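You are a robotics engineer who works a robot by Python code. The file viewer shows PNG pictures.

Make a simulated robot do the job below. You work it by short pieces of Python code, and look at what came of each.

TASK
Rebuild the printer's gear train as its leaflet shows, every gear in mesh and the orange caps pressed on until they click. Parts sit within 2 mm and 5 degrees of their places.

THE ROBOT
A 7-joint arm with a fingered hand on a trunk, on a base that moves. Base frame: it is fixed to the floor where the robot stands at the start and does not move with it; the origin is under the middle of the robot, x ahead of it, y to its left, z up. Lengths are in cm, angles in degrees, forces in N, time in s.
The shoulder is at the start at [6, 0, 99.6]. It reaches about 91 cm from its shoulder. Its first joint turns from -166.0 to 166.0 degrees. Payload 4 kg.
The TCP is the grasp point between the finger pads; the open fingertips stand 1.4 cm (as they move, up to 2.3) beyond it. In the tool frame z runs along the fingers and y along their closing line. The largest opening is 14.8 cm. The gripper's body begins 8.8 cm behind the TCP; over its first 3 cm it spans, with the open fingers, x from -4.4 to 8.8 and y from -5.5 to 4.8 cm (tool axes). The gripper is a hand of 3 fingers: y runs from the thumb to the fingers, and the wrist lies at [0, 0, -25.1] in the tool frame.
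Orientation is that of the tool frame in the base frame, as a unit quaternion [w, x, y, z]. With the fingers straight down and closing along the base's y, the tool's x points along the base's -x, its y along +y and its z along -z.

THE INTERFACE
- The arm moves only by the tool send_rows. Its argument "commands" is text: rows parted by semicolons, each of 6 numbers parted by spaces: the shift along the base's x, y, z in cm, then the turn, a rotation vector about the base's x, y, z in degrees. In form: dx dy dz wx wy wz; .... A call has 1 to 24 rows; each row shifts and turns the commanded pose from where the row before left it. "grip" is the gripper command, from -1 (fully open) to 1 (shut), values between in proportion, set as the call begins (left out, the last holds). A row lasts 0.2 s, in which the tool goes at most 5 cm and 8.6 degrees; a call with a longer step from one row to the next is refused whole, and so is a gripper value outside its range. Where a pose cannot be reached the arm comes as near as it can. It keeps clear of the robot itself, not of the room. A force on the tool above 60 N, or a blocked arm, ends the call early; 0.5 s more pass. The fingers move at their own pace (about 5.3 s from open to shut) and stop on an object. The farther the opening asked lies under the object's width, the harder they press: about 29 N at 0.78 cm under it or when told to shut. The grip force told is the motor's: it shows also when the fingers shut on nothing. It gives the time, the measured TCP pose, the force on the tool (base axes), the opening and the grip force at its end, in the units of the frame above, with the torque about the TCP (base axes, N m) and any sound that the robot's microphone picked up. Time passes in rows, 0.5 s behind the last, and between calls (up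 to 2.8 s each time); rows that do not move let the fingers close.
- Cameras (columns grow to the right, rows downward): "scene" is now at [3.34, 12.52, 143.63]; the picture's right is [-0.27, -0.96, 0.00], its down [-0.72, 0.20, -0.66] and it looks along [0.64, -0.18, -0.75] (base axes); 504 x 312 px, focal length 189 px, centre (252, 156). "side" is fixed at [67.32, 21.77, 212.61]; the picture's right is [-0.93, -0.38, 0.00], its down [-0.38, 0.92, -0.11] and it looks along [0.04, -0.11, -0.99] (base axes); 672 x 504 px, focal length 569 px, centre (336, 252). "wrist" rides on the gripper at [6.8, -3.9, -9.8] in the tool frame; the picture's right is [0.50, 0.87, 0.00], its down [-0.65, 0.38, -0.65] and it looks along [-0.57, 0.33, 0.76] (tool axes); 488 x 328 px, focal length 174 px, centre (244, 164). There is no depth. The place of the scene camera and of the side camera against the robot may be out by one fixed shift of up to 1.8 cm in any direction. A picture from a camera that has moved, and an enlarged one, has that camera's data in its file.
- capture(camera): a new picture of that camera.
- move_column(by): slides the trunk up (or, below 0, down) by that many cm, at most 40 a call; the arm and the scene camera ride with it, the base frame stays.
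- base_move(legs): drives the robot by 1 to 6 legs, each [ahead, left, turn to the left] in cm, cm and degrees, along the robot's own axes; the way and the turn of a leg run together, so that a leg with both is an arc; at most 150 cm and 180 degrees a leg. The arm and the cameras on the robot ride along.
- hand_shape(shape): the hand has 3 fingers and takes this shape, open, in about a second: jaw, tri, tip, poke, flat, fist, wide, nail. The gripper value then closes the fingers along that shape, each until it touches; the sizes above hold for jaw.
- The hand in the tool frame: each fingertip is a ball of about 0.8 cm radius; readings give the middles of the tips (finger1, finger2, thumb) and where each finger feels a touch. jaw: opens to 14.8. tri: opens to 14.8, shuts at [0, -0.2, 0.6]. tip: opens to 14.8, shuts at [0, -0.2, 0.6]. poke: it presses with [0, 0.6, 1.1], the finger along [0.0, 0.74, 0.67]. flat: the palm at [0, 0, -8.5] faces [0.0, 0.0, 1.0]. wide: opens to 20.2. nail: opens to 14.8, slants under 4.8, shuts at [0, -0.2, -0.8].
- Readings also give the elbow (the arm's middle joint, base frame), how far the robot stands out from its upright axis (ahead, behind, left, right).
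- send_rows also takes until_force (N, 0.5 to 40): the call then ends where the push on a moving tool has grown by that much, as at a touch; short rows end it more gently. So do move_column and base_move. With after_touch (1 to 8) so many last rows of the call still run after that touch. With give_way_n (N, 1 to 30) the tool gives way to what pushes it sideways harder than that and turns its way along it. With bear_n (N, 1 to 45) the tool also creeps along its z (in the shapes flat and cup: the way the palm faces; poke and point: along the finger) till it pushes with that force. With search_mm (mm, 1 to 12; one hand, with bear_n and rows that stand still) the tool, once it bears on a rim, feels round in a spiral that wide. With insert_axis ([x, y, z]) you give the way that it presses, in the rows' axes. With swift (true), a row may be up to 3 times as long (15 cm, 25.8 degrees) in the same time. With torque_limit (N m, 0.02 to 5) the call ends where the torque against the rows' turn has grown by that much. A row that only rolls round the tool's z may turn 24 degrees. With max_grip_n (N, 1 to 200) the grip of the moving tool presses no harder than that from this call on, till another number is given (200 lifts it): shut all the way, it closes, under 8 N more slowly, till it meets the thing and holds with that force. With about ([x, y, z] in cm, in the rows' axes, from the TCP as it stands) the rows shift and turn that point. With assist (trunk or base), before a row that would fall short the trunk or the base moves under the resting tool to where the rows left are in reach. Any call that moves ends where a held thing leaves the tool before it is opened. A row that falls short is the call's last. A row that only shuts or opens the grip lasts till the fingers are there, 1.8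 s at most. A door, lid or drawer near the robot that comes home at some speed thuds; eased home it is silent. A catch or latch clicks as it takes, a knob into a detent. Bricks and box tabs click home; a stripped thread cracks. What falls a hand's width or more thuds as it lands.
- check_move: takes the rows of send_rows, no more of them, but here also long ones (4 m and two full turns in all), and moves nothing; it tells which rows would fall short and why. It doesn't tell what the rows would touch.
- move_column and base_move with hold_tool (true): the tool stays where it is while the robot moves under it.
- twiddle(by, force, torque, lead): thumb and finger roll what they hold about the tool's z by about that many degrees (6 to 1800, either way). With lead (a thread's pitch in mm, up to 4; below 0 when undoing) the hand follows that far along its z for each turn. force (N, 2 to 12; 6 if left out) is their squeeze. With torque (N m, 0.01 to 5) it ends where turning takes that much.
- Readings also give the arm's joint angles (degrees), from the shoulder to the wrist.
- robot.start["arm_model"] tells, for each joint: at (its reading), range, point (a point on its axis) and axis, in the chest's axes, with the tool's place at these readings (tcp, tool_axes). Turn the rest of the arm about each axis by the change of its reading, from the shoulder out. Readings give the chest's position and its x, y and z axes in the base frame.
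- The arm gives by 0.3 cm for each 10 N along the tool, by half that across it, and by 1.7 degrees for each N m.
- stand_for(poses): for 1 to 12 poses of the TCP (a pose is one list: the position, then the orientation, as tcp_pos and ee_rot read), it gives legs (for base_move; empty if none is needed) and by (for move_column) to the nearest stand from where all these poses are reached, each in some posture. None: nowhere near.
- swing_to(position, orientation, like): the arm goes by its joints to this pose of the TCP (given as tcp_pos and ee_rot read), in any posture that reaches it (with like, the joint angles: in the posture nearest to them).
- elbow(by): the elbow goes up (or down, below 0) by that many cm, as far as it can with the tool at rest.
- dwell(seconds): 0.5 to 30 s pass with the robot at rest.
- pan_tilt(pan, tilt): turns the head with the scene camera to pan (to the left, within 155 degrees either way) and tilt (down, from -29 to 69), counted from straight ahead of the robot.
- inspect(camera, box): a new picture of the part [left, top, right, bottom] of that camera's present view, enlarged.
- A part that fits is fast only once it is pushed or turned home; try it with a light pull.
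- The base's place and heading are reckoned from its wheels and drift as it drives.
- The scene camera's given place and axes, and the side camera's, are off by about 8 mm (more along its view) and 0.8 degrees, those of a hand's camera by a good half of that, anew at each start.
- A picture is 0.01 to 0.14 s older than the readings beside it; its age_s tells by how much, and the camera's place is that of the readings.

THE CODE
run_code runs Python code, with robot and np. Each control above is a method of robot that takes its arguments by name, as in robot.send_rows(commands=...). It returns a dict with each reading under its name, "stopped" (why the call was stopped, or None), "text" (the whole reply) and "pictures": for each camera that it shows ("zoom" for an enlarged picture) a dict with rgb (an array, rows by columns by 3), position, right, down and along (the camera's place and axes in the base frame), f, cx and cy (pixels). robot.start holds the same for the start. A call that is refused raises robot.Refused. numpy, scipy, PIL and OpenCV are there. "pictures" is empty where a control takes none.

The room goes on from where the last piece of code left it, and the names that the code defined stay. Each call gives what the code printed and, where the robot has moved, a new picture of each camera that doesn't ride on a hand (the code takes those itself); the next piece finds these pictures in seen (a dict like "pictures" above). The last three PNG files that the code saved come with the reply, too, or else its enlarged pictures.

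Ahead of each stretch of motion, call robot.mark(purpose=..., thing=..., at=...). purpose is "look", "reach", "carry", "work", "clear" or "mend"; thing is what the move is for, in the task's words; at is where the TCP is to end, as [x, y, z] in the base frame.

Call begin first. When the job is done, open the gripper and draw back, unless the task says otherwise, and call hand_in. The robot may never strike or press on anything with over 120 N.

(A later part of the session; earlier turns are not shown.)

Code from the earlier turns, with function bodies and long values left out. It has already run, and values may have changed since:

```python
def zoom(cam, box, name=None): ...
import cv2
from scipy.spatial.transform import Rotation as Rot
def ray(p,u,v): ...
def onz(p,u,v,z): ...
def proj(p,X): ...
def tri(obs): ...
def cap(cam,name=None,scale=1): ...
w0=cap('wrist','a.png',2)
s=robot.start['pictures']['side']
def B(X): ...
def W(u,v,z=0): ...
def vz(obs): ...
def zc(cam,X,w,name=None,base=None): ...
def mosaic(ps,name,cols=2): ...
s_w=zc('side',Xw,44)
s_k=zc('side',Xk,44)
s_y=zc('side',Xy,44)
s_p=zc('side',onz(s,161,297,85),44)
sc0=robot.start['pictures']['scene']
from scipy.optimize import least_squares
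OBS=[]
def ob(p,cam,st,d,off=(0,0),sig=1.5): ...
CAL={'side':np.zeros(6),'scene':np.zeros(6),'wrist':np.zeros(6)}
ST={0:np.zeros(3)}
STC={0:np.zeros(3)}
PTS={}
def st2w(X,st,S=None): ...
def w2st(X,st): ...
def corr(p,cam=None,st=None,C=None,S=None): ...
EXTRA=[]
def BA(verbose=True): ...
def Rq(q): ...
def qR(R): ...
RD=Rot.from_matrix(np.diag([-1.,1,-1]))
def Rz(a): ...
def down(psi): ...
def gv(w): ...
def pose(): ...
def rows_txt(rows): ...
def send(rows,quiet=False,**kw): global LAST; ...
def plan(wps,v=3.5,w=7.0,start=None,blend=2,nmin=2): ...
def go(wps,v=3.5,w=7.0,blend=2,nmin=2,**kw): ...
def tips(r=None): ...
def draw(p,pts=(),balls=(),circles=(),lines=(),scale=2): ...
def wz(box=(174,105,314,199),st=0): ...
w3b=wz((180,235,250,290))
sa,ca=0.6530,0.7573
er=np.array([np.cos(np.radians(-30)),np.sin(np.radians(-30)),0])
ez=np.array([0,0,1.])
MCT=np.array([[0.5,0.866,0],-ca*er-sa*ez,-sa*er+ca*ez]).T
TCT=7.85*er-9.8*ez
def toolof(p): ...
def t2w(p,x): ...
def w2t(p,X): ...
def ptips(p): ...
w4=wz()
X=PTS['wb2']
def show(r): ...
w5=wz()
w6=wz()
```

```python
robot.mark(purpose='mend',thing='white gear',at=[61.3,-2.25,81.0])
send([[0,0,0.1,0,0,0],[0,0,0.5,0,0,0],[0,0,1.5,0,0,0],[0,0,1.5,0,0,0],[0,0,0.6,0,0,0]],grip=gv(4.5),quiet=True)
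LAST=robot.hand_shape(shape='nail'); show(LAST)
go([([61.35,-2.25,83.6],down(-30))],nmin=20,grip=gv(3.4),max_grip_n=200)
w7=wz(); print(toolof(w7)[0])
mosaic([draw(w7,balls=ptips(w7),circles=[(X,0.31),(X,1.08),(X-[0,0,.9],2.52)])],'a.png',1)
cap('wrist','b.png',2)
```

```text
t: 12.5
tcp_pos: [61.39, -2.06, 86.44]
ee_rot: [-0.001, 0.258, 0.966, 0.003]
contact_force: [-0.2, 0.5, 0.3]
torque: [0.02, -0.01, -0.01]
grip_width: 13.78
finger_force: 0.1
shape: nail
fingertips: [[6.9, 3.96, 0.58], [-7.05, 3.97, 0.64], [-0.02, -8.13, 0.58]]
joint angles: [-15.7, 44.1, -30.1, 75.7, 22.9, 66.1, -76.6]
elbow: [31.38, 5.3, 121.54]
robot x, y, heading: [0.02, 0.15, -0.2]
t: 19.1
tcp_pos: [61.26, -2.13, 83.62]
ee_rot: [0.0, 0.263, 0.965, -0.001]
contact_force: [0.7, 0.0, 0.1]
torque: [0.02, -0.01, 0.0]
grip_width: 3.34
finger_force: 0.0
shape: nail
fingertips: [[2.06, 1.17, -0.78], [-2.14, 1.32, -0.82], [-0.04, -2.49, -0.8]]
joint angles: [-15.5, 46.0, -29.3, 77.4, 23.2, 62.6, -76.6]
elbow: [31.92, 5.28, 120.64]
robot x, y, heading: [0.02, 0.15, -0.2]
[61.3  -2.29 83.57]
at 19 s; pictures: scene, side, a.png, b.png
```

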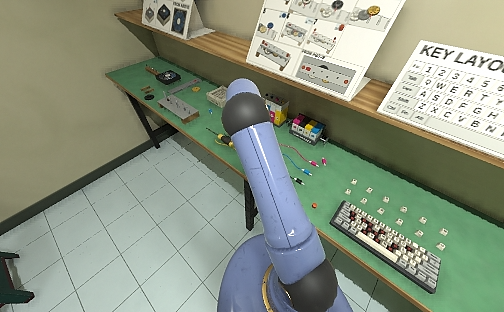

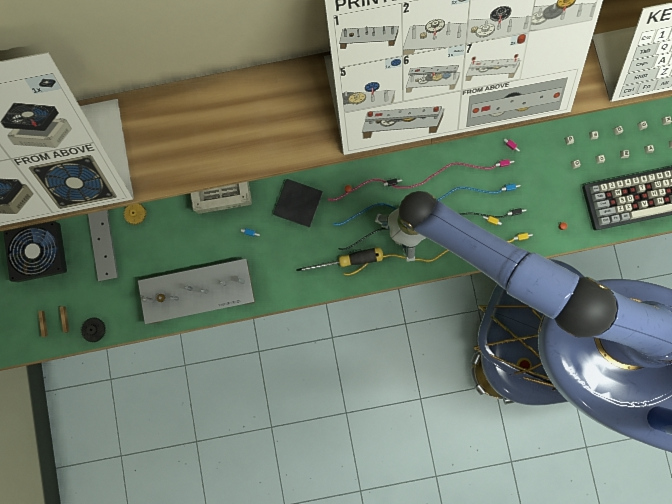

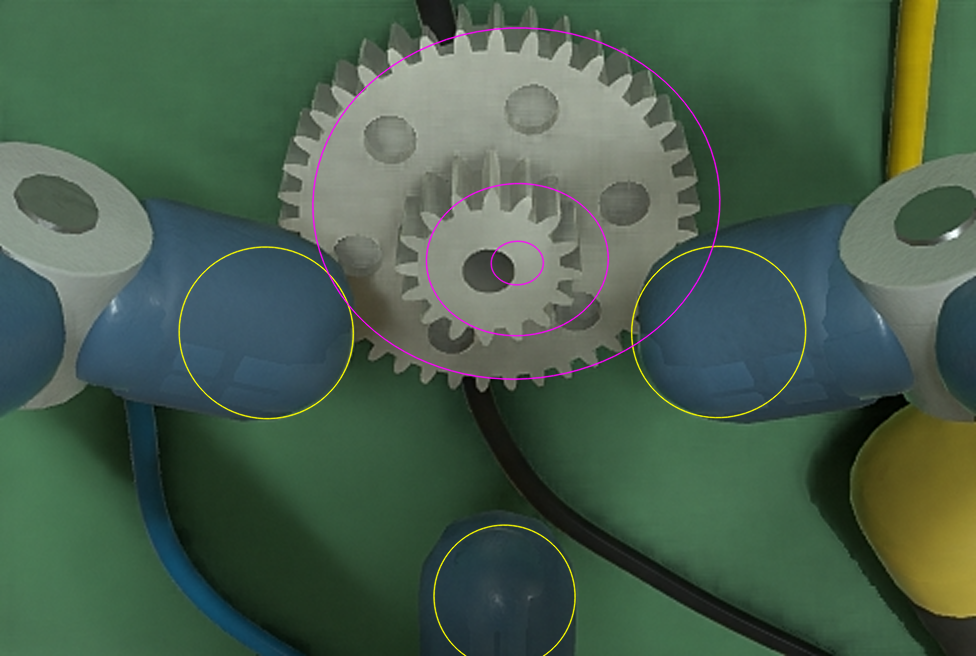

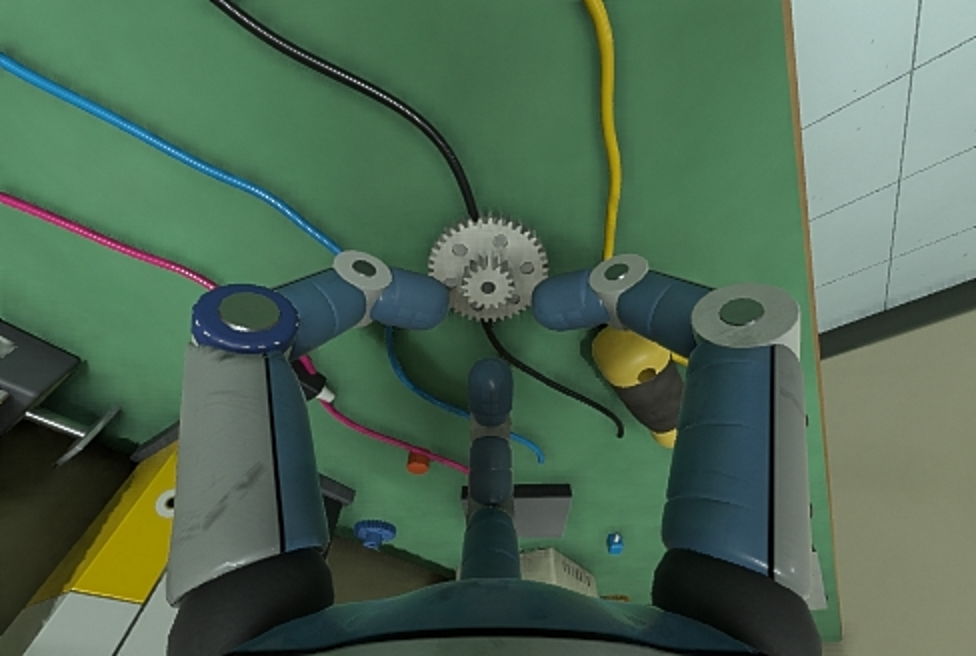

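```python
X=onz(corr(w7),489/2,271/2,81.42); print(X)
p0=(toolof(w7)[0]+pose()[0])/2
d=X-p0
robot.mark(purpose='reach',thing='white gear',at=[X[0],X[1],80.7])
send([[d[0]/2,d[1]/2,-0.5,0,0,0]]*2+[[0,0,-0.5,0,0,0]]*2+[[0,0,-0.2,0,0,0]]*7,until_force=3)
w8=wz(); print(toolof(w8)[0])
mosaic([draw(w8,balls=ptips(w8),circles=[(X,0.31),(X,1.08),(X-[0,0,.9],2.52)])],'a.png',1)
if LAST['stopped'] and LAST['tcp_pos'][2]<81.2:
    send([[0]*6]*6,grip=1,max_grip_n=6,bear_n=3)
    w9=wz(); print(toolof(w9)[0])
    mosaic([draw(w9,balls=ptips(w9),circles=[(X,0.31),(X,1.08),(X-[0,0,.9],2.52)])],'b.png',1)
```

```text
[61.4  -2.39 81.42]
t: 21.8
tcp_pos: [61.37, -2.32, 80.63]
ee_rot: [0.0, 0.263, 0.965, -0.001]
contact_force: [0.3, -0.3, 1.3]
torque: [0.0, -0.01, -0.01]
grip_width: 3.39
finger_force: 0.1
shape: nail
fingertips: [[2.06, 1.17, -0.78], [-2.12, 1.19, -0.75], [-0.04, -2.49, -0.8]]
touch: [[1.63, 1.05, -0.01], [-1.77, 0.98, 0.04], -]
joint angles: [-14.5, 48.5, -27.9, 78.2, 24.0, 59.2, -77.2]
elbow: [33.1, 5.19, 119.22]
robot x, y, heading: [0.02, 0.15, -0.2]
stopped in row 11: the force on the tool changed by as much as was asked; the commanded pose now lies on the row's line, as far along as the tool got
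[61.45 -2.41 80.6 ]
t: 24.0
tcp_pos: [61.36, -2.3, 80.66]
ee_rot: [0.0, 0.263, 0.965, -0.001]
contact_force: [-0.5, 0.0, 2.4]
mean force: [-0.08, 0.09, 2.36]
torque: [0.05, 0.02, -0.01]
grip_width: 2.0
finger_force: 5.6
shape: nail
fingertips: [[1.52, 0.84, -0.88], [-1.38, 0.79, -0.97], [-0.06, -1.77, -0.9]]
touch: [[1.13, 0.68, -0.7], [-1.0, 0.59, -0.68], [0.0, -1.15, -0.92]]
joint angles: [-14.5, 48.6, -27.8, 78.3, 24.0, 59.1, -77.2]
elbow: [32.81, 5.42, 119.34]
robot x, y, heading: [0.02, 0.15, -0.2]
[61.41 -2.3  80.58]
at 24 s; pictures: scene, side, a.png, b.png
```

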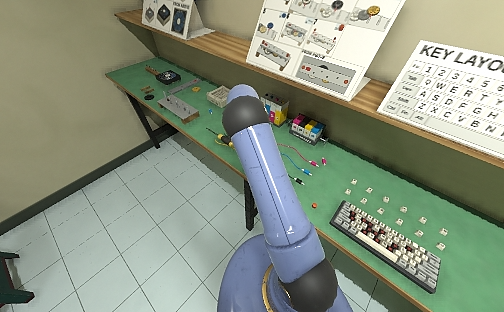

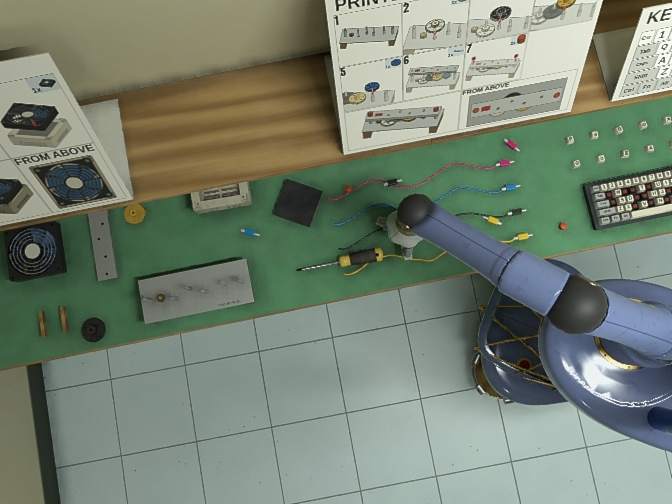

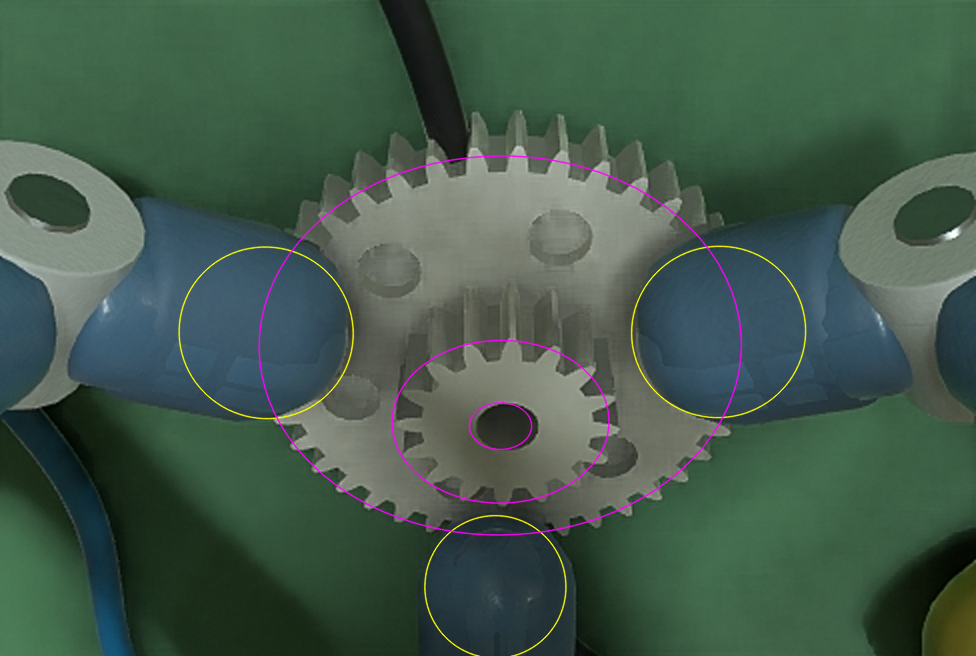

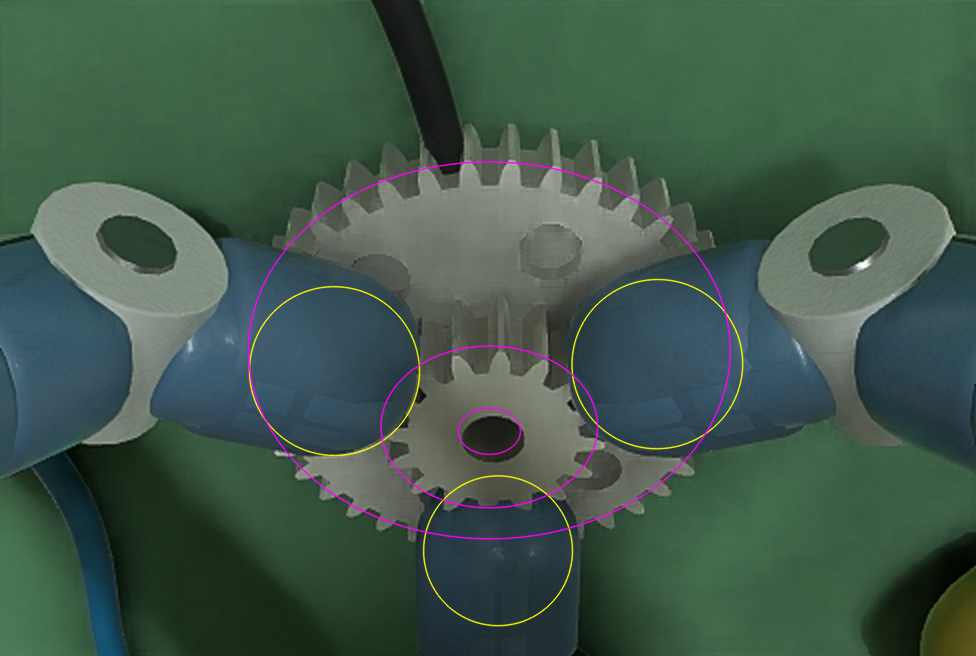

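```python
robot.mark(purpose='carry',thing='white gear',at=[103.7,31.2,84.5])
send([[0,0,0.4,0,0,0]]+[[0,0,0.8,0,0,0]]*4)
w10=wz(); print(toolof(w10)[0])
mosaic([draw(w10,balls=ptips(w10))],'a.png',1)
```

```text
t: 25.5
tcp_pos: [61.38, -2.43, 84.07]
ee_rot: [0.0, 0.263, 0.965, -0.001]
contact_force: [0.0, -0.3, -0.1]
torque: [0.01, 0.01, 0.02]
grip_width: 1.99
finger_force: 5.8
shape: nail
fingertips: [[1.52, 0.82, -0.92], [-1.38, 0.79, -0.97], [-0.06, -1.77, -0.9]]
touch: [[0.91, 0.62, -0.82], [-0.93, 0.34, -0.93], [-0.04, -1.2, -0.91]]
joint angles: [-14.6, 45.7, -28.4, 76.8, 22.3, 63.1, -76.2]
elbow: [32.02, 4.93, 120.66]
robot x, y, heading: [0.02, 0.15, -0.2]
[61.35 -2.39 84.04]
at 25 s; pictures: scene, side, a.png
```

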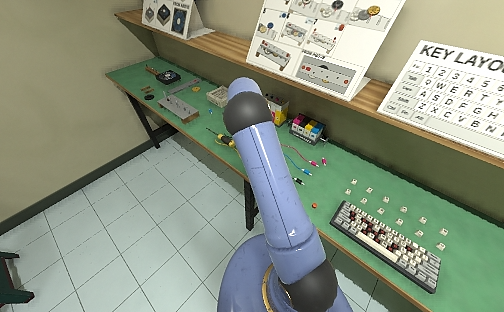

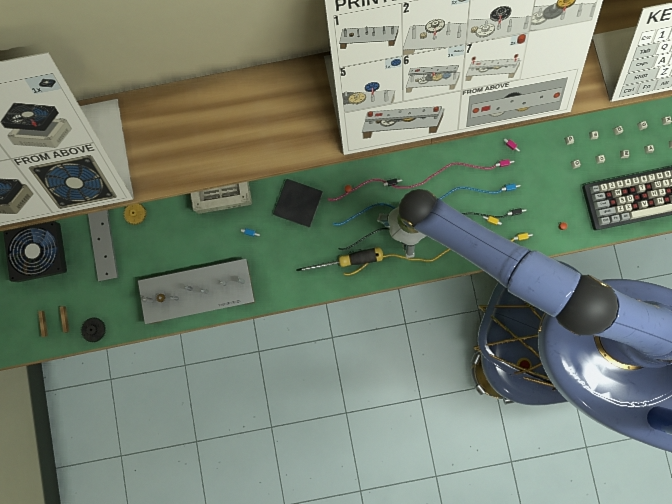

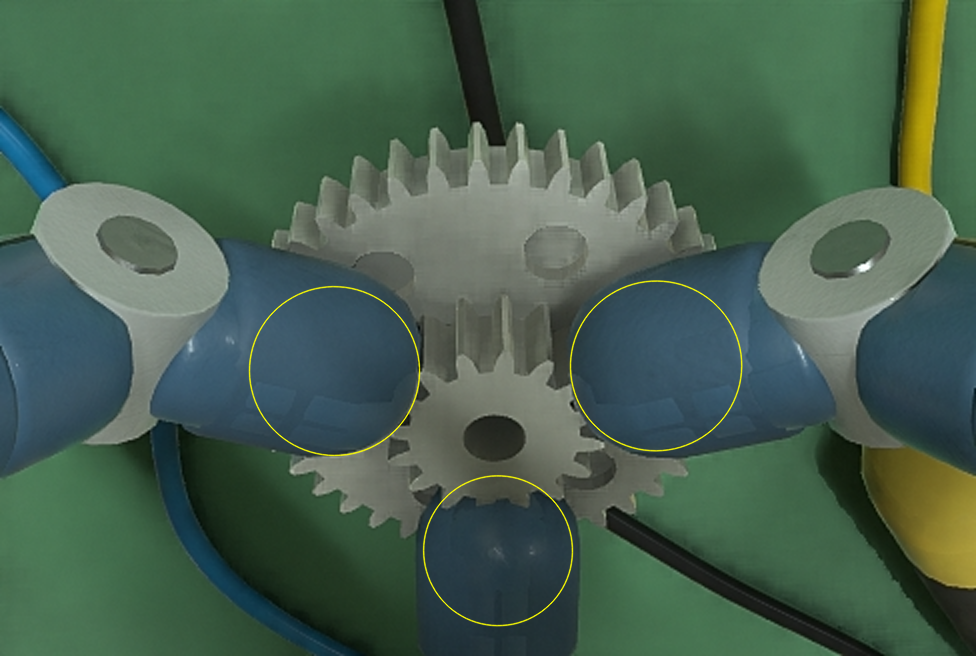

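```python
EXTRA.append(lambda C,S,P: np.array([P['wb2'][2]-81.5,P['wb'][2]-81.5,P['yb'][2]-81.5,P['bb'][2]-81.5])/0.04)
BA()
for n in PTS: print(n,PTS[n],B(PTS[n]))
S0=corr(s,'side',0); C0=corr(sc0,'scene',0); W0=corr(w0,'wrist',0)
def unz(box,u,v,Wd,H):
    l,t,r,b=box; k=max((r-l)/Wd,(b-t)/H); return (l+r)/2+(u-Wd/2)*k,(t+b)/2+(v-H/2)*k
print('shelf edge',vz([(C0,*unz([100,0,300,124],120,74,504,312)),(S0,*unz([0,40,240,220],500,434,672,504))]),vz([(W0,*unz([0,200,190,328],100,146,488,328)),(S0,*unz([0,40,240,220],500,434,672,504))]))
print('leaflet corner',B(tri([(W0,*unz([0,200,190,328],134,204,488,328)),(S0,343,154)])[0]))
print('table edge',[B(onz(S0,*uv,80)) for uv in [(0,369),(250,318),(480,271)]])
AM=robot.start['arm_model']
def fk(q):
    R=np.eye(3);t=np.zeros(3);pts=[]
    for i in range(7):
        p=np.array(AM['point'][i]);a=np.array(AM['axis'][i]);a/=np.linalg.norm(a)
        pts.append(R@p+t)
        Ri=Rot.from_rotvec(a*np.radians(q[i]-AM['at'][i])).as_matrix()
        t=t+R@(p-Ri@p);R=R@Ri
    return np.array(pts),R@np.array(AM['tcp'])+t,R@np.array(AM['tool_axes']).T
pts,t,R=fk(LAST['joint angles']);print(pts+LAST['chest position'],t+LAST['chest position'])
def arc(p0,h0,p1,h1):
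    d=Rz(-h0).apply([p1[0]-p0[0],p1[1]-p0[1],0]);th=np.radians(h1-h0)
    d=Rz(-(h1-h0)/2).apply(d)*(1 if abs(th)<1e-6 else (th/2)/np.sin(th/2));return [float(d[0]),float(d[1]),float(h1-h0)]
leg=arc([0.02,0.15],-0.2,W(52,28),-56.2);print(leg)
for f in np.linspace(0,1,9):
    th=np.radians(leg[2]*f);k=f*(1 if f==0 else np.sin(th/2)/(th/2));c=Rz(leg[2]*f/2).apply([leg[0]*k,leg[1]*k,0]);print(B(c)[:2],B(c+Rz(leg[2]*f).apply([35,14,93])))
```

```text
rms 0.3615395637054889 {'side': array([-0.44,  0.2 , -0.18,  0.35, -0.24,  0.2 ]), 'scene': array([ 0.12,  0.69, -0.68,  0.36,  0.33, -0.36]), 'wrist': array([-0.16, -0.12, -0.29, -0.05,  0.02,  0.06])} {0: array([0., 0., 0.])}
c1 [113.44  30.82  83.57] [ 78.1  -14.25  83.57]
c2 [107.87  39.16  83.57] [78.11 -4.22 83.57]
c3 [87.02 25.28 83.57] [53.07 -4.15 83.57]
c4 [92.55 16.95 83.57] [ 53.02 -14.15  83.57]
kb [119.42  45.31  81.51] [91.13 -5.54 81.51]
m [106.73  32.4   84.82] [73.41 -9.2  84.82]
p0 [108.86  33.86  88.47] [75.99 -9.18 88.47]
p1 [103.53  31.19  88.15] [70.07 -8.43 88.15]
p2 [101.51  27.97  88.15] [66.6  -9.98 88.15]
p3 [97.95 27.27 88.13] [63.25 -8.58 88.13]
p4 [94.8  24.04 88.1 ] [58.84 -9.52 88.1 ]
p5 [91.22 22.02 88.38] [54.74 -9.2  88.38]
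wb [56.1  -4.23 81.51] [ 10.95 -11.47  81.51]
wd3 [55.6  -5.85 80.64] [  9.63 -12.53  80.64]
wd4 [54.43 -4.61 80.64] [  9.35 -10.86  80.64]
wd5 [54.92 -2.99 80.64] [10.67 -9.77 80.64]
wd6 [56.58 -2.59 80.63] [ 12.27 -10.37  80.63]
yb [121.82  16.85  81.5 ] [ 77.29 -30.52  81.5 ]
bb [ 92.12 -14.21  81.5 ] [ 35.33 -39.8   81.5 ]
cap1 [ 27.2  -18.27  81.13] [-20.87  -7.05  81.13]
cap2 [77.29 -7.56 81.18] [ 26.71 -26.03  81.18]
wb2 [61.19 -2.1  81.49] [ 16.37 -12.53  81.49]
we1 [59.53 -1.74 80.54] [ 15.19 -11.3   80.54]
we2 [60.66 -0.48 80.58] [ 16.83 -10.89  80.58]
shelf edge [-24.53 110.24] [-24.38 110.78]
leaflet corner [ 28.33 -25.32 112.46]
table edge [array([113.66,  -1.08,  80.  ]), array([55.19, -0.89, 80.  ]), array([ 0.48, -0.74, 80.  ])]
[[  6.12  -0.11  83.43]
 [  6.12  -0.11  99.62]
 [ 13.12   1.71 106.67]
 [ 32.04   4.85 120.83]
 [ 42.74   3.09 119.14]
 [ 61.52  -2.53 109.17]
 [ 61.51  -2.55 102.17]] [61.47 -2.58 84.1 ]
[37.377022723176424, 80.57584016792688, -56.0]
[-33.3   23.27] [ 3.57 15.42 93.  ]
[-23.49  28.44] [12.15 16.16 93.  ]
[-13.12  32.38] [20.76 15.85 93.  ]
[-2.34 35.03] [29.27 14.5  93.  ]
[ 8.68 36.35] [37.55 12.11 93.  ]
[19.77 36.31] [45.48  8.73 93.  ]
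[30.78 34.92] [52.93  4.42 93.  ]
[41.54 32.2 ] [59.81 -0.78 93.  ]
[51.88 28.18] [66.   -6.77 93.  ]
at 25 s; pictures: none, as the robot has not moved
```

```python
rows=plan([([58,0,91],None),([29,17,92.5],down(-30))],v=3.2)
print(robot.check_move(commands=rows_txt(rows))['text'])
send(rows)
x,y,h=LAST['robot x, y, heading']
leg=arc([x,y],h,W(52,22),-56.3);print(leg)
if not LAST['stopped']:
    LAST=robot.base_move(legs=[leg]); print(LAST['text'])
cap('wrist','a.png',2)
```

```text
every row is in reach
fingertips at the last pose, as now bent (base frame): [[28.1, 18.6, 93.5], [30.6, 17.0, 93.5], [28.1, 15.5, 93.5]]
t: 28.9
tcp_pos: [28.97, 17.08, 92.56]
ee_rot: [0.001, 0.257, 0.966, -0.001]
contact_force: [0.2, -0.6, -0.5]
torque: [-0.03, -0.02, -0.03]
grip_width: 1.93
finger_force: 5.8
shape: nail
fingertips: [[1.47, 0.67, -0.87], [-1.25, 0.78, -0.91], [0.01, -1.67, -0.83]]
touch: [[1.02, 0.39, -0.37], [-0.9, 0.44, -0.44], [0.04, -1.2, -0.19]]
joint angles: [-56.1, -6.3, -18.3, 131.4, -2.5, 54.7, -20.6]
elbow: [6.94, -0.7, 133.22]
robot x, y, heading: [0.02, 0.15, -0.2]
[42.830658621821094, 77.6935242968857, -56.099999999999994]
t: 33.7
tcp_pos: [101.47, 32.61, 92.62]
ee_rot: [-0.001, 0.673, 0.739, -0.001]
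contact_force: [-0.1, -0.9, -0.8]
torque: [0.02, -0.01, 0.01]
grip_width: 1.75
finger_force: 4.9
shape: nail
fingertips: [[1.39, 0.79, -0.95], [-1.34, 0.68, -0.9], [0.02, -1.6, -0.82]]
touch: [[1.01, 0.33, -0.09], [-0.96, 0.32, -0.1], [-0.03, -1.23, -0.08]]
joint angles: [-56.1, -6.3, -18.4, 131.4, -2.4, 54.8, -20.9]
elbow: [74.34, 40.34, 133.3]
trunk travel left (down, up): [-43.0, 16.0]
robot x, y, heading: [70.52, 46.36, -54.7]
stands out: [35.9, 30.1, 32.0, 31.3]
chest position: [70.98, 46.39, 99.46]
chest axes: [[0.5782, -0.8159, -0.0003], [0.8159, 0.5782, 0.0], [0.0002, -0.0002, 1.0]]
head pan, tilt: [-15.5, 48.7]
cut short: leg 1
at 34 s; pictures: scene, side, a.png
```

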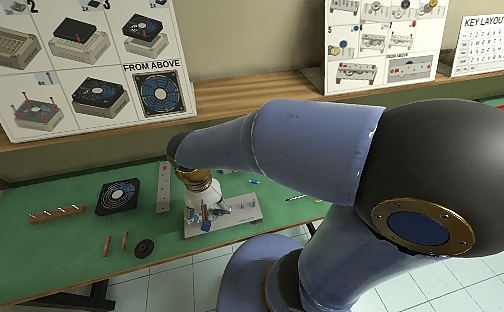

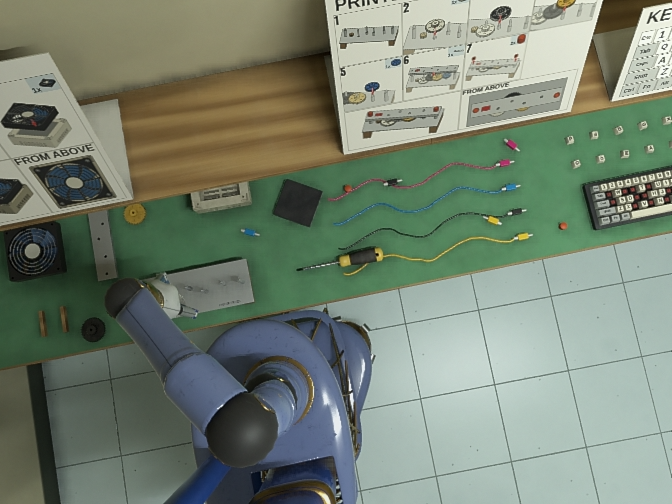

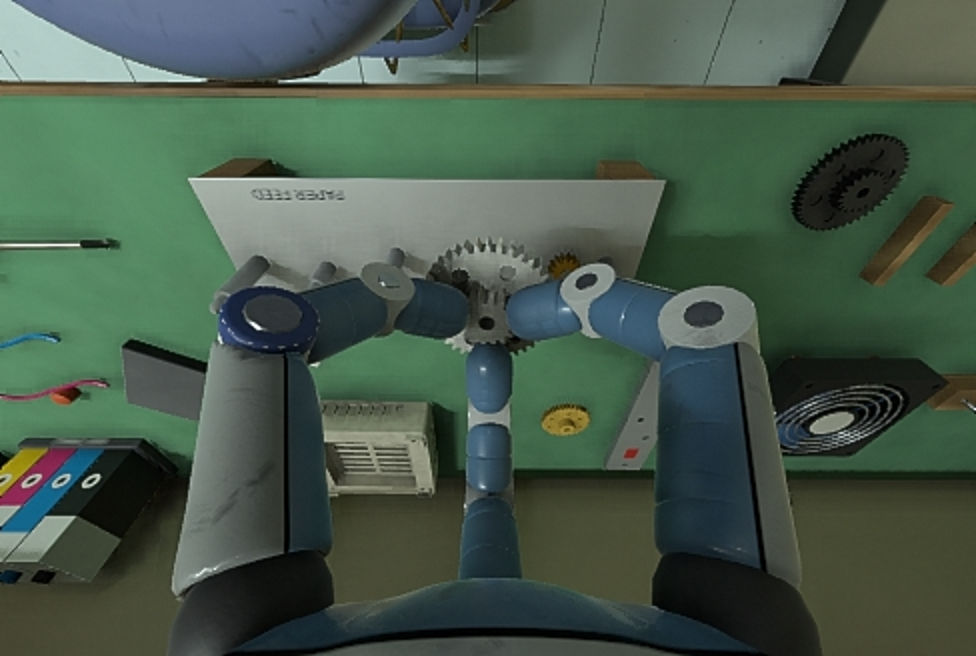

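```python
print({k:v for k,v in LAST.items() if k in('stopped','cut short')}, B(LAST['robot x, y, heading'][:2]))
ST[1]=np.zeros(3);STC[1]=np.array([101,30,0.])
w11=wz(st=1); print(toolof(w11)[0])
mosaic([draw(w11,balls=ptips(w11))],'a.png',1)
w11a=wz((85,70,215,157),1); w11b=wz((270,55,460,183),1); w11c=wz((255,185,345,245),1); w11d=wz((10,165,110,232),1)
mosaic([w11a,w11b,w11c,w11d],'b.png')
c2a=zoom('scene',[175,180,275,242]); s2a=zoom('side',[130,250,400,452])
mosaic([c2a,s2a],'c.png')
```

```text
{'stopped': None, 'cut short': 'leg 1'} [51.09 22.54]
[101.6   32.7   92.37]
at 34 s; pictures: a.png, b.png, c.png
```

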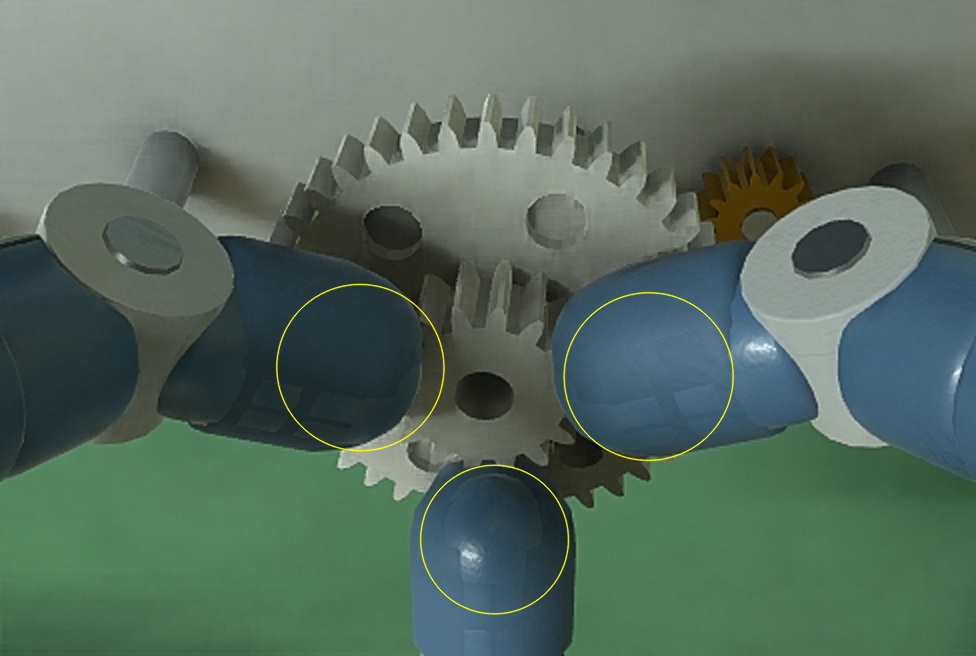

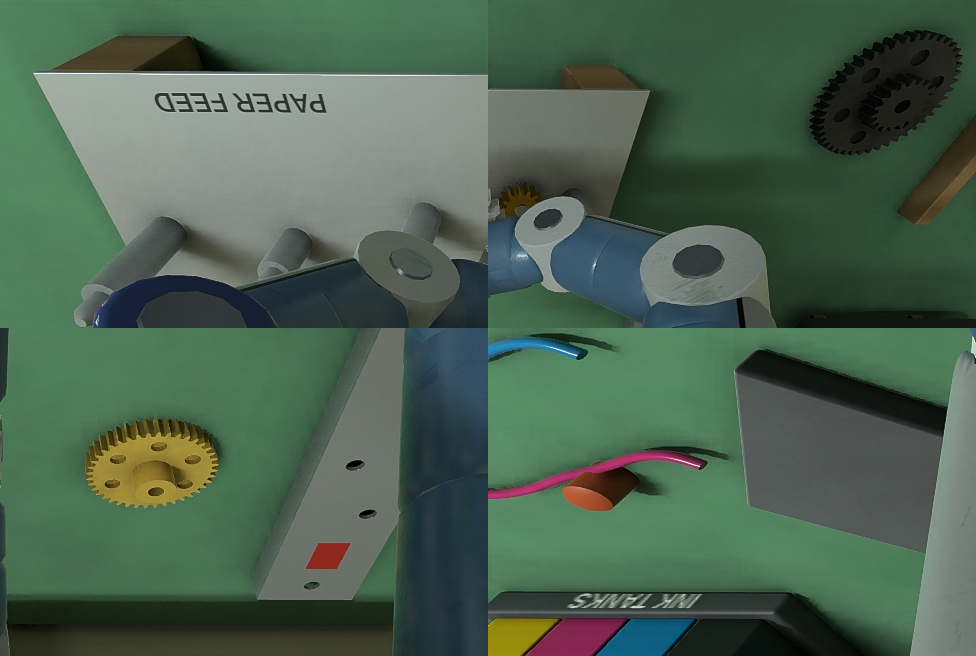

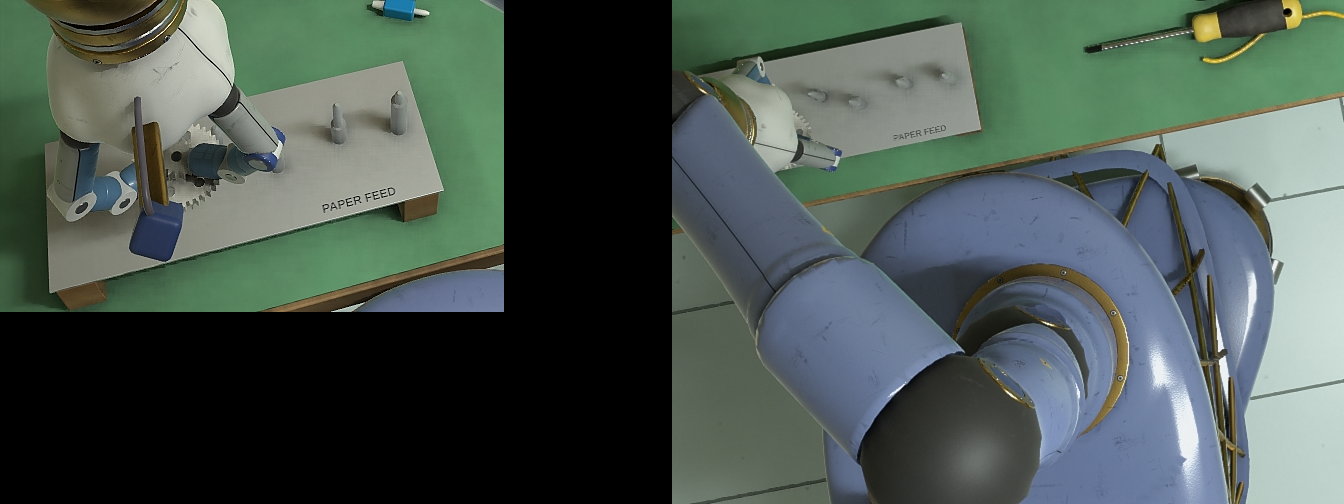

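```python
from scipy import ndimage as ndi
from scipy.optimize import minimize
ob(w11a,'wrist',1,dict(c3=(34,73.5)));ob(w11b,'wrist',1,dict(c2=(649.5,90.5),kb=(903,107)),(488,0));ob(w11c,'wrist',1,dict(yb=(156,491.5)),(0,328));ob(w11d,'wrist',1,dict(cap2=(588,497)),(488,328),sig=2.5)
ob(c2a,'scene',1,dict(c2=(50,292),c3=(443,190),c4=(403,61),p4=(336,104),p5=(399,92)))
BA()
M_=0.12
GEARS={'white':(40,16,1.70,0.30),'black':(46,18,1.93,0.34),'yellow':(40,0,1.64,0.30),'blue':(32,0,1.4,0.22)}
def outline(N,ph,z,k=3):
    rp=N*M_/2;ra=rp+M_;rf=rp-1.25*M_
    wr=0.118 if N>25 else 0.09
    prof=[(rf,-np.pi/N*rf),(rf,-wr),((rf+rp)/2,-(wr+0.083)/2-0.004),(rp,-0.083),((ra+rp)/2,-0.058),(ra,-0.028),(ra,0.028),((ra+rp)/2,0.058),(rp,0.083),((rf+rp)/2,(wr+0.083)/2+0.004),(rf,wr)]
    r=np.array([a for a,b in prof]);t=np.array([b/a for a,b in prof])
    T=(ph+2*np.pi/N*np.arange(N))[:,None]+t;r=np.broadcast_to(r,T.shape)
    return np.stack([r*np.cos(T),r*np.sin(T),z+0*T],-1).reshape(-1,3)
def circ(r,z,n=30,c=(0,0)):
    t=np.linspace(0,2*np.pi,n,endpoint=False);return np.stack([c[0]+r*np.cos(t),c[1]+r*np.sin(t),z+0*t],1)
def tq(p):  # the picture's camera in the tool frame
    c=CAL['wrist'];M=MCT@Rot.from_rotvec(c[3:],degrees=True).as_matrix();q=dict(p);q.update(position=TCT+MCT@c[:3],right=M[:,0],down=M[:,1],along=M[:,2]);return q
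def fit_pts(q,spec,X0,sc=2,fixtilt=False,fixz=False):
    # spec: list of (r,z,[(u,v)..]) points that lie on circles of the gear ; returns bottom centre and tilt
    def res(x):
        R=Rot.from_rotvec([x[3],x[4],0],degrees=True);n=R.apply([0,0,1]);out=[]
        for r,z,uv in spec:
            c=x[:3]+n*z
            for u,v in uv:
                o,d=ray(q,u/sc,v/sc);Y=o+d*((c-o)@n)/(d@n)-c
                if r==0: out+=list(Y[:2]*2)
                else: out.append(np.linalg.norm(Y)-r)
        if fixtilt: out+=list(x[3:5])
        if fixz: out.append(10*(x[2]-X0[2]))
        return np.array(out)
    so=least_squares(res,np.array([*X0,0,0.]));return so.x,so.fun
spec11=[(0,1.5,[(484.5,395.5)]),(1.70,0.6,[(392,232),(556,220)]),(2.52,0.6,[(411,134),(450,125),(490,123),(530,126),(569,135),(338,467),(365,487),(398,500),(588,506),(622,494),(650,475)]),(2.52,0,[(416,103),(454,95),(492,93),(531,96),(569,105),(608,122),(645,141),(380,116),(347,135),(319,158)]),(1.08,1.5,[(457,311),(498,309),(537,321)])]
spec10=[(0,1.5,[(494.5,437.5)]),(1.70,0.6,[(555,253.5)]),(2.52,0.6,[(477,162),(520,163),(563,170),(435,169),(395,180),(315,494),(343,513),(372,527),(405,537),(663,494),(686,472),(637,512)]),(2.52,0,[(477,122),(519,122),(562,129),(602,142),(638,158),(668,181),(436,128),(396,139),(358,156),(325,177)]),(1.08,1.5,[(462,357),(506,352),(549,362)])]
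for p,sp in ((w10,spec10),(w11,spec11)):
    x,f=fit_pts(corr(p),sp,t2w(p,[0,0,0.7]));print(x,'tool',w2t(p,x[:3]),f)
for n in ('p1','m','c2','c3'): print(n,PTS[n],w2st(PTS[n],1))
```

```text
rms 0.4583169011209677 {'side': array([-0.26,  0.26,  0.63,  0.35, -0.17, -0.04]), 'scene': array([ 0.64,  0.66, -0.23,  0.27,  0.07, -0.5 ]), 'wrist': array([-0.26, -0.23, -0.38,  0.09,  0.17, -0.05])} {0: array([0., 0., 0.]), 1: array([-0.78, -0.68, -1.26])}
[60.79 -2.58 83.89 -1.2   1.04] tool [ 0.39 -0.45  0.14] [-0.07 -0.   -0.08 -0.03 -0.04 -0.05 -0.05 -0.05 -0.    0.01  0.02  0.
  0.01 -0.02  0.03  0.03  0.03  0.03  0.02  0.03  0.02  0.02  0.02  0.01
  0.01 -0.01  0.   -0.01]
[100.47  32.32  91.6    0.31  -4.02] tool [ 0.34 -0.39  0.77] [-0.04  0.04 -0.05 -0.06 -0.03 -0.01 -0.01 -0.   -0.   -0.01  0.03 -0.
  0.    0.02 -0.01  0.01  0.02  0.02  0.02  0.02  0.    0.03  0.01  0.
 -0.   -0.02 -0.01 -0.02]
p1 [102.89  31.08  88.14] [103.63  31.82  88.14]
m [106.05  32.3   84.82] [106.77  33.11  84.82]
c2 [107.14  39.02  83.58] [107.7   39.85  83.58]
c3 [86.52 25.16 83.59] [87.39 25.53 83.59]
at 34 s; pictures: none, as the robot has not moved
```

```python
def samp(p,X,q=None):
    q=corr(p) if q is None else q
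    uv=proj(q,X)-0.5
    return np.stack([ndi.map_coordinates(p['rgb'][...,c].astype(float),[uv[...,1],uv[...,0]],order=1,mode='nearest') for c in range(3)],-1)
def rect(p,c,half=3.2,n=480,R=None,q=None):
    g=(np.arange(n)+.5-n/2)*2*half/n
    G=np.stack([*np.meshgrid(g,-g),np.zeros((n,n))],-1)
    if R is not None: G=G@R.as_matrix().T
    return np.ascontiguousarray(samp(p,np.array(c)+G,q).astype(np.uint8))
def rings(im,rs,half=3.2,gain=1):
    im=np.clip(im*float(gain),0,255).astype(np.uint8);n=im.shape[0]
    for r in rs: cv2.circle(im,(int((n/2-.5)*16),)*2,int(r/half*n/2*16),(255,0,255),1,cv2.LINE_AA,4)
    return im
def teeth(p,c,r,lo=10,hi=60):
    v=samp(p,np.array(c)+circ(r,0,720));v=v[:,0]-v[:,2] if r<0.99 and p is s_p else v[:,0]-v[:,1] if r>1.5 else v.sum(1)
    F=np.fft.rfft(v-v.mean());k=lo+np.argmax(np.abs(F[lo:hi]));return k,(-np.degrees(np.angle(F[k]))/k)%(360/k)
s_p['cam']='side';s_p['st']=0
cw=onz(corr(s_w),354,238,81.5);ck=onz(corr(s_k),994-672,274,81.5);cy=onz(corr(s_y),325,729-504,81.5);cm=onz(corr(s_p),996.5-672,761.5-504,84.8)
print(teeth(s_w,cw-[0,0,.9],2.5),teeth(s_k,ck-[0,0,.9],2.75),teeth(s_y,cy-[0,0,.9],2.5),teeth(s_p,cm-[0,0,0.05],0.88),teeth(s_w,cw,1.0),teeth(s_k,ck,1.12))
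mosaic([rings(rect(s_w,cw-[0,0,.9]),[2.625,1.7]),rings(rect(s_k,ck-[0,0,.9]),[2.875,1.9],gain=2),rings(rect(s_y,cy-[0,0,.9]),[2.625,1.65]),rings(rect(s_p,cm-[0,0,.05],1.6),[1.0,0.3],1.6),rings(rect(s_w,cw,1.6),[1.125,0.3],1.6),rings(rect(s_k,ck,1.6),[1.25,0.3],1.6,3)],'a.png',3)
```

```text
(np.int64(40), np.float64(1.2790069798897021)) (np.int64(44), np.float64(3.216489578617925)) (np.int64(40), np.float64(0.5673179388506233)) (np.int64(14), np.float64(8.243915309048566)) (np.int64(16), np.float64(6.53190666527241)) (np.int64(18), np.float64(17.493174553929954))
at 34 s; pictures: a.png
```

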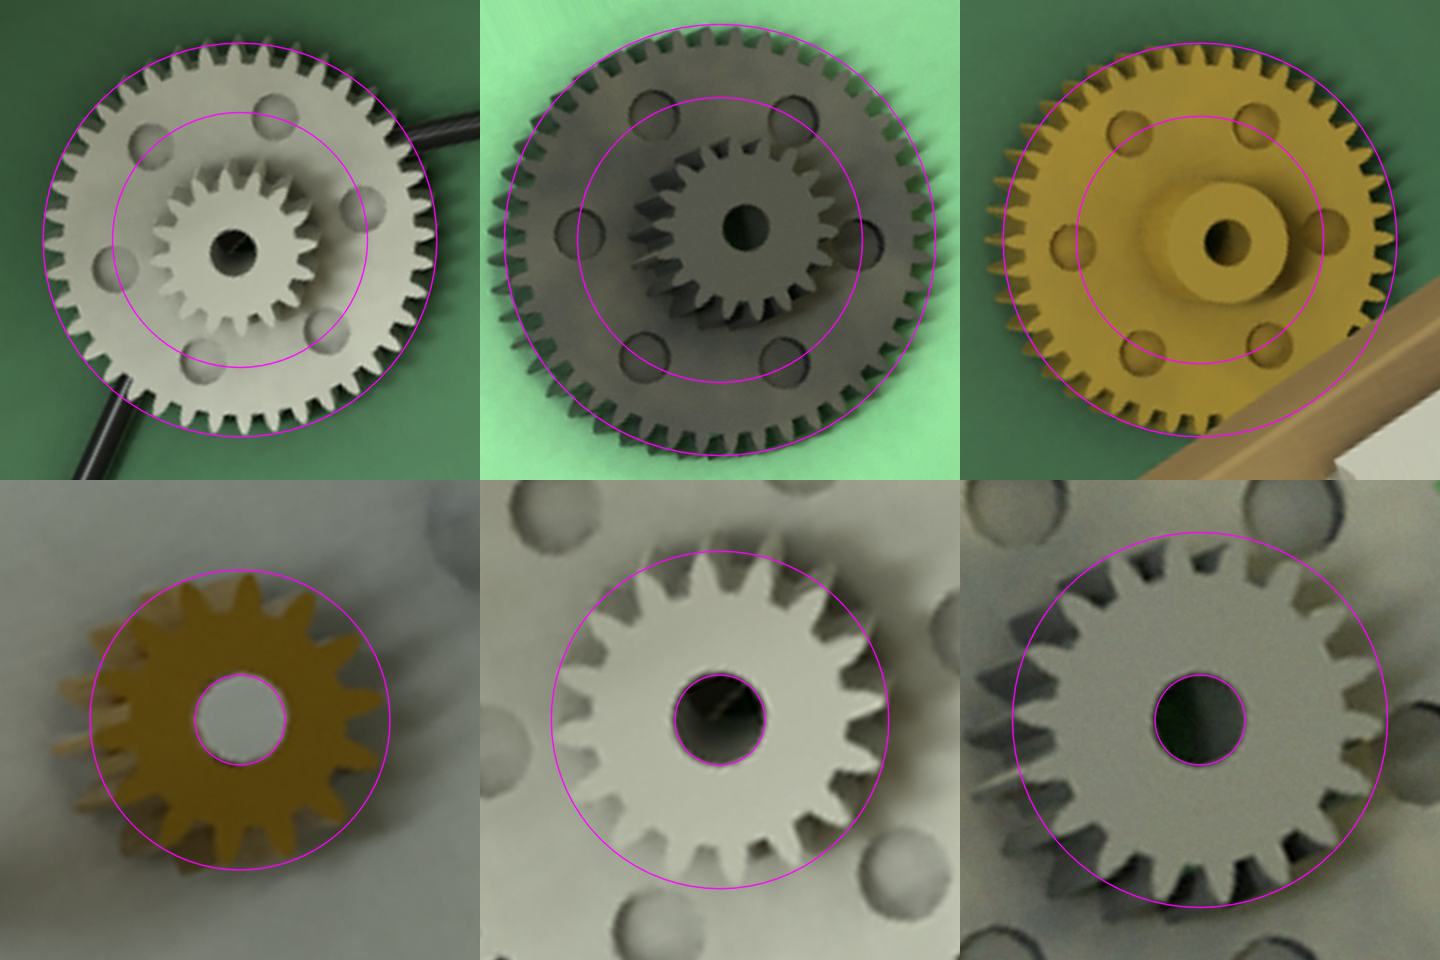

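```python
M_=0.125
PN={}  # per-pose noise
def key(p): return (p['cam'],)+tuple(np.round(p['position'],2))
def corr(p,cam=None,st=None,C=None,S=None,N=None):
    C=CAL if C is None else C; S=ST if S is None else S; N=PN if N is None else N
    if cam is not None: p['cam']=cam
    if st is not None: p['st']=st
    cam=p['cam'];st=p.get('st',0)
    M=np.array([p['right'],p['down'],p['along']]).T; c=C[cam]+N.get(key(p),0)
    pos=np.array(p['position'])+M@c[:3]; M=M@cv2.Rodrigues(np.radians(c[3:]))[0]
    if cam!='side' and st!=0:
        Z=cv2.Rodrigues(np.radians([0,0,S[st][2]]))[0];pos=Z@(pos-STC[st])+STC[st]+[S[st][0],S[st][1],0]; M=Z@M
    q=dict(p);q.update(position=pos,right=M[:,0],down=M[:,1],along=M[:,2]);return q
def tq(p,C=None):
    c=(CAL if C is None else C)['wrist'];M=MCT@cv2.Rodrigues(np.radians(c[3:]))[0];q=dict(p);q.update(position=TCT+MCT@c[:3],right=M[:,0],down=M[:,1],along=M[:,2]);return q
def BA(verbose=True):
    names=sorted({o[0] for o in OBS}); names=[n for n in names if sum(o[0]==n for o in OBS)>1]
    P0=[PTS[n] if n in PTS else tri([(corr(o[1]),o[2],o[3]) for o in OBS if o[0]==n])[0] for n in names]
    sts=[k for k in ST if k!=0]
    use=[o for o in OBS if o[0] in names]
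    ks=sorted({key(o[1]) for o in use if o[1]['cam']!='side'})
    x0=np.concatenate([CAL['side'],CAL['scene'],CAL['wrist']]+[ST[k] for k in sts]+[PN.get(k,np.zeros(6)) for k in ks]+P0)
    a=18+3*len(sts);b=a+6*len(ks)
    def un(x):
        C={'side':x[0:6],'scene':x[6:12],'wrist':x[12:18]};S={0:np.zeros(3)}
        for i,k in enumerate(sts): S[k]=x[18+3*i:21+3*i]
        return C,S,dict(zip(ks,x[a:b].reshape(-1,6))),dict(zip(names,x[b:].reshape(-1,3)))
    groups={}
    for o in use: groups.setdefault(id(o[1]),[]).append(o)
    use=[o for g in groups.values() for o in g]
    G=[(g[0][1],[names.index(o[0]) for o in g],np.array([[o[2],o[3]] for o in g]),np.array([[o[4]] for o in g])) for g in groups.values()]
    def res(x):
        C,S,N,P=un(x);r=[];A=x[b:].reshape(-1,3)
        for p,ix,uv,sg in G: r.append(((proj(corr(p,C=C,S=S,N=N),A[ix])-uv)/sg).ravel())
        r.append(C['side']/np.array([1,1,1.5,.6,.6,.6]));r.append(C['scene']/np.array([1,1,1.3,.6,.6,.6]));r.append(C['wrist']/np.array([.3,.3,.4,.35,.35,.35]))
        for k in sts: r.append(S[k]/np.array([3,3,3]))
        r.append((x[a:b].reshape(-1,6)/np.array([[.06,.06,.06,.08,.08,.08] if k[0]=='wrist' else [.3,.3,.3,.15,.15,.15] for k in ks])).ravel())
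        for e in EXTRA: r.append(np.atleast_1d(e(C,S,P)))
        return np.concatenate(r)
    sol=least_squares(res,x0,loss='soft_l1',f_scale=2.0,max_nfev=25,x_scale='jac');C,S,N,P=un(sol.x);CAL.update(C);ST.update(S);PTS.update(P);PN.update(N)
    r=sol.fun[:2*len(use)].reshape(-1,2)
    if verbose:
        print('rms',np.sqrt((r**2).mean()),CAL,ST)
        for o,e in zip(use,r):
            if np.abs(e).max()>2.5: print(' big',o[0],o[1]['cam'],o[1]['st'],e)
def fit_pts(q,spec,X0,sc=2,fixtilt=False,fixz=False,R0=None):
    R0=Rot.identity() if R0 is None else R0
    def res(x):
        out=list(circ_res(q,spec,x[:3],(Rot.from_rotvec([x[3],x[4],0],degrees=True)*R0).apply([0,0,1]),sc))
        if fixtilt: out+=list(x[3:5])
        if fixz: out.append(10*(x[2]-X0[2]))
        return np.array(out)
    so=least_squares(res,np.array([*X0,0,0.]));return so.x,so.fun
def circ_res(q,spec,X,n,sc=2):
    out=[]
    for r,z,uv in spec:
        c=X+n*z
        for u,v in uv:
            o,d=ray(q,u/sc,v/sc);Y=o+d*((c-o)@n)/(d@n)-c
            if r==0: out+=list(Y[:2]*2)
            else: out.append(np.linalg.norm(Y)-r)
    return np.array(out)
mp={1.70:1.69,2.52:2.60,1.08:1.10,0:0}
spec10=[(mp[r],z,uv) for r,z,uv in spec10];spec11=[(mp[r],z,uv) for r,z,uv in spec11]
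spec8=[(0,1.5,[(507,427)]),(1.69,.6,[(389,269.5),(560,237)]),(2.6,.6,[(475,148),(518,147),(561,152),(602,163),(433,155),(394,168),(329,486),(356,504),(385,519),(680,497),(706,476),(733,433)]),(2.6,0,[(476,112),(519,110),(561,114),(601,125),(639,141),(672,161),(396,132),(359,151),(328,174)]),(1.1,1.5,[(470,346),(513,341),(555,348),(591,368),(617,429),(396,425)])]
Z0={'wrist':np.zeros(6)}
for p,sp in ((w8,spec8),(w10,spec10),(w11,spec11)):
    x,f=fit_pts(tq(p,Z0),sp,[0,0,0.7],R0=RD);print(x,f)
```

```text
[ 0.12  0.18  0.52 -1.17  0.62] [ 0.05 -0.02  0.01  0.01 -0.03 -0.03 -0.04 -0.05 -0.03 -0.03  0.01  0.01
  0.01  0.04  0.04 -0.05  0.02  0.03  0.03  0.02  0.01  0.01  0.02  0.02
  0.02 -0.03 -0.02 -0.   -0.   -0.03 -0.02]
[-0.04  0.06  0.5   1.84  0.57] [ 0.04 -0.03 -0.02 -0.04 -0.04 -0.05 -0.05 -0.05 -0.01  0.01  0.02  0.01
  0.01 -0.02  0.03  0.03  0.04  0.03  0.02  0.03  0.01  0.02  0.02  0.01
  0.01 -0.    0.01 -0.  ]
[-0.1   0.13  1.16 -3.78  0.25] [ 0.02 -0.03  0.    0.   -0.03 -0.02 -0.02 -0.01 -0.01 -0.01  0.03  0.
  0.    0.02 -0.02  0.01  0.01  0.01  0.02  0.02 -0.    0.02  0.   -0.01
 -0.01 -0.02 -0.01 -0.02]
at 34 s; pictures: none, as the robot has not moved
```

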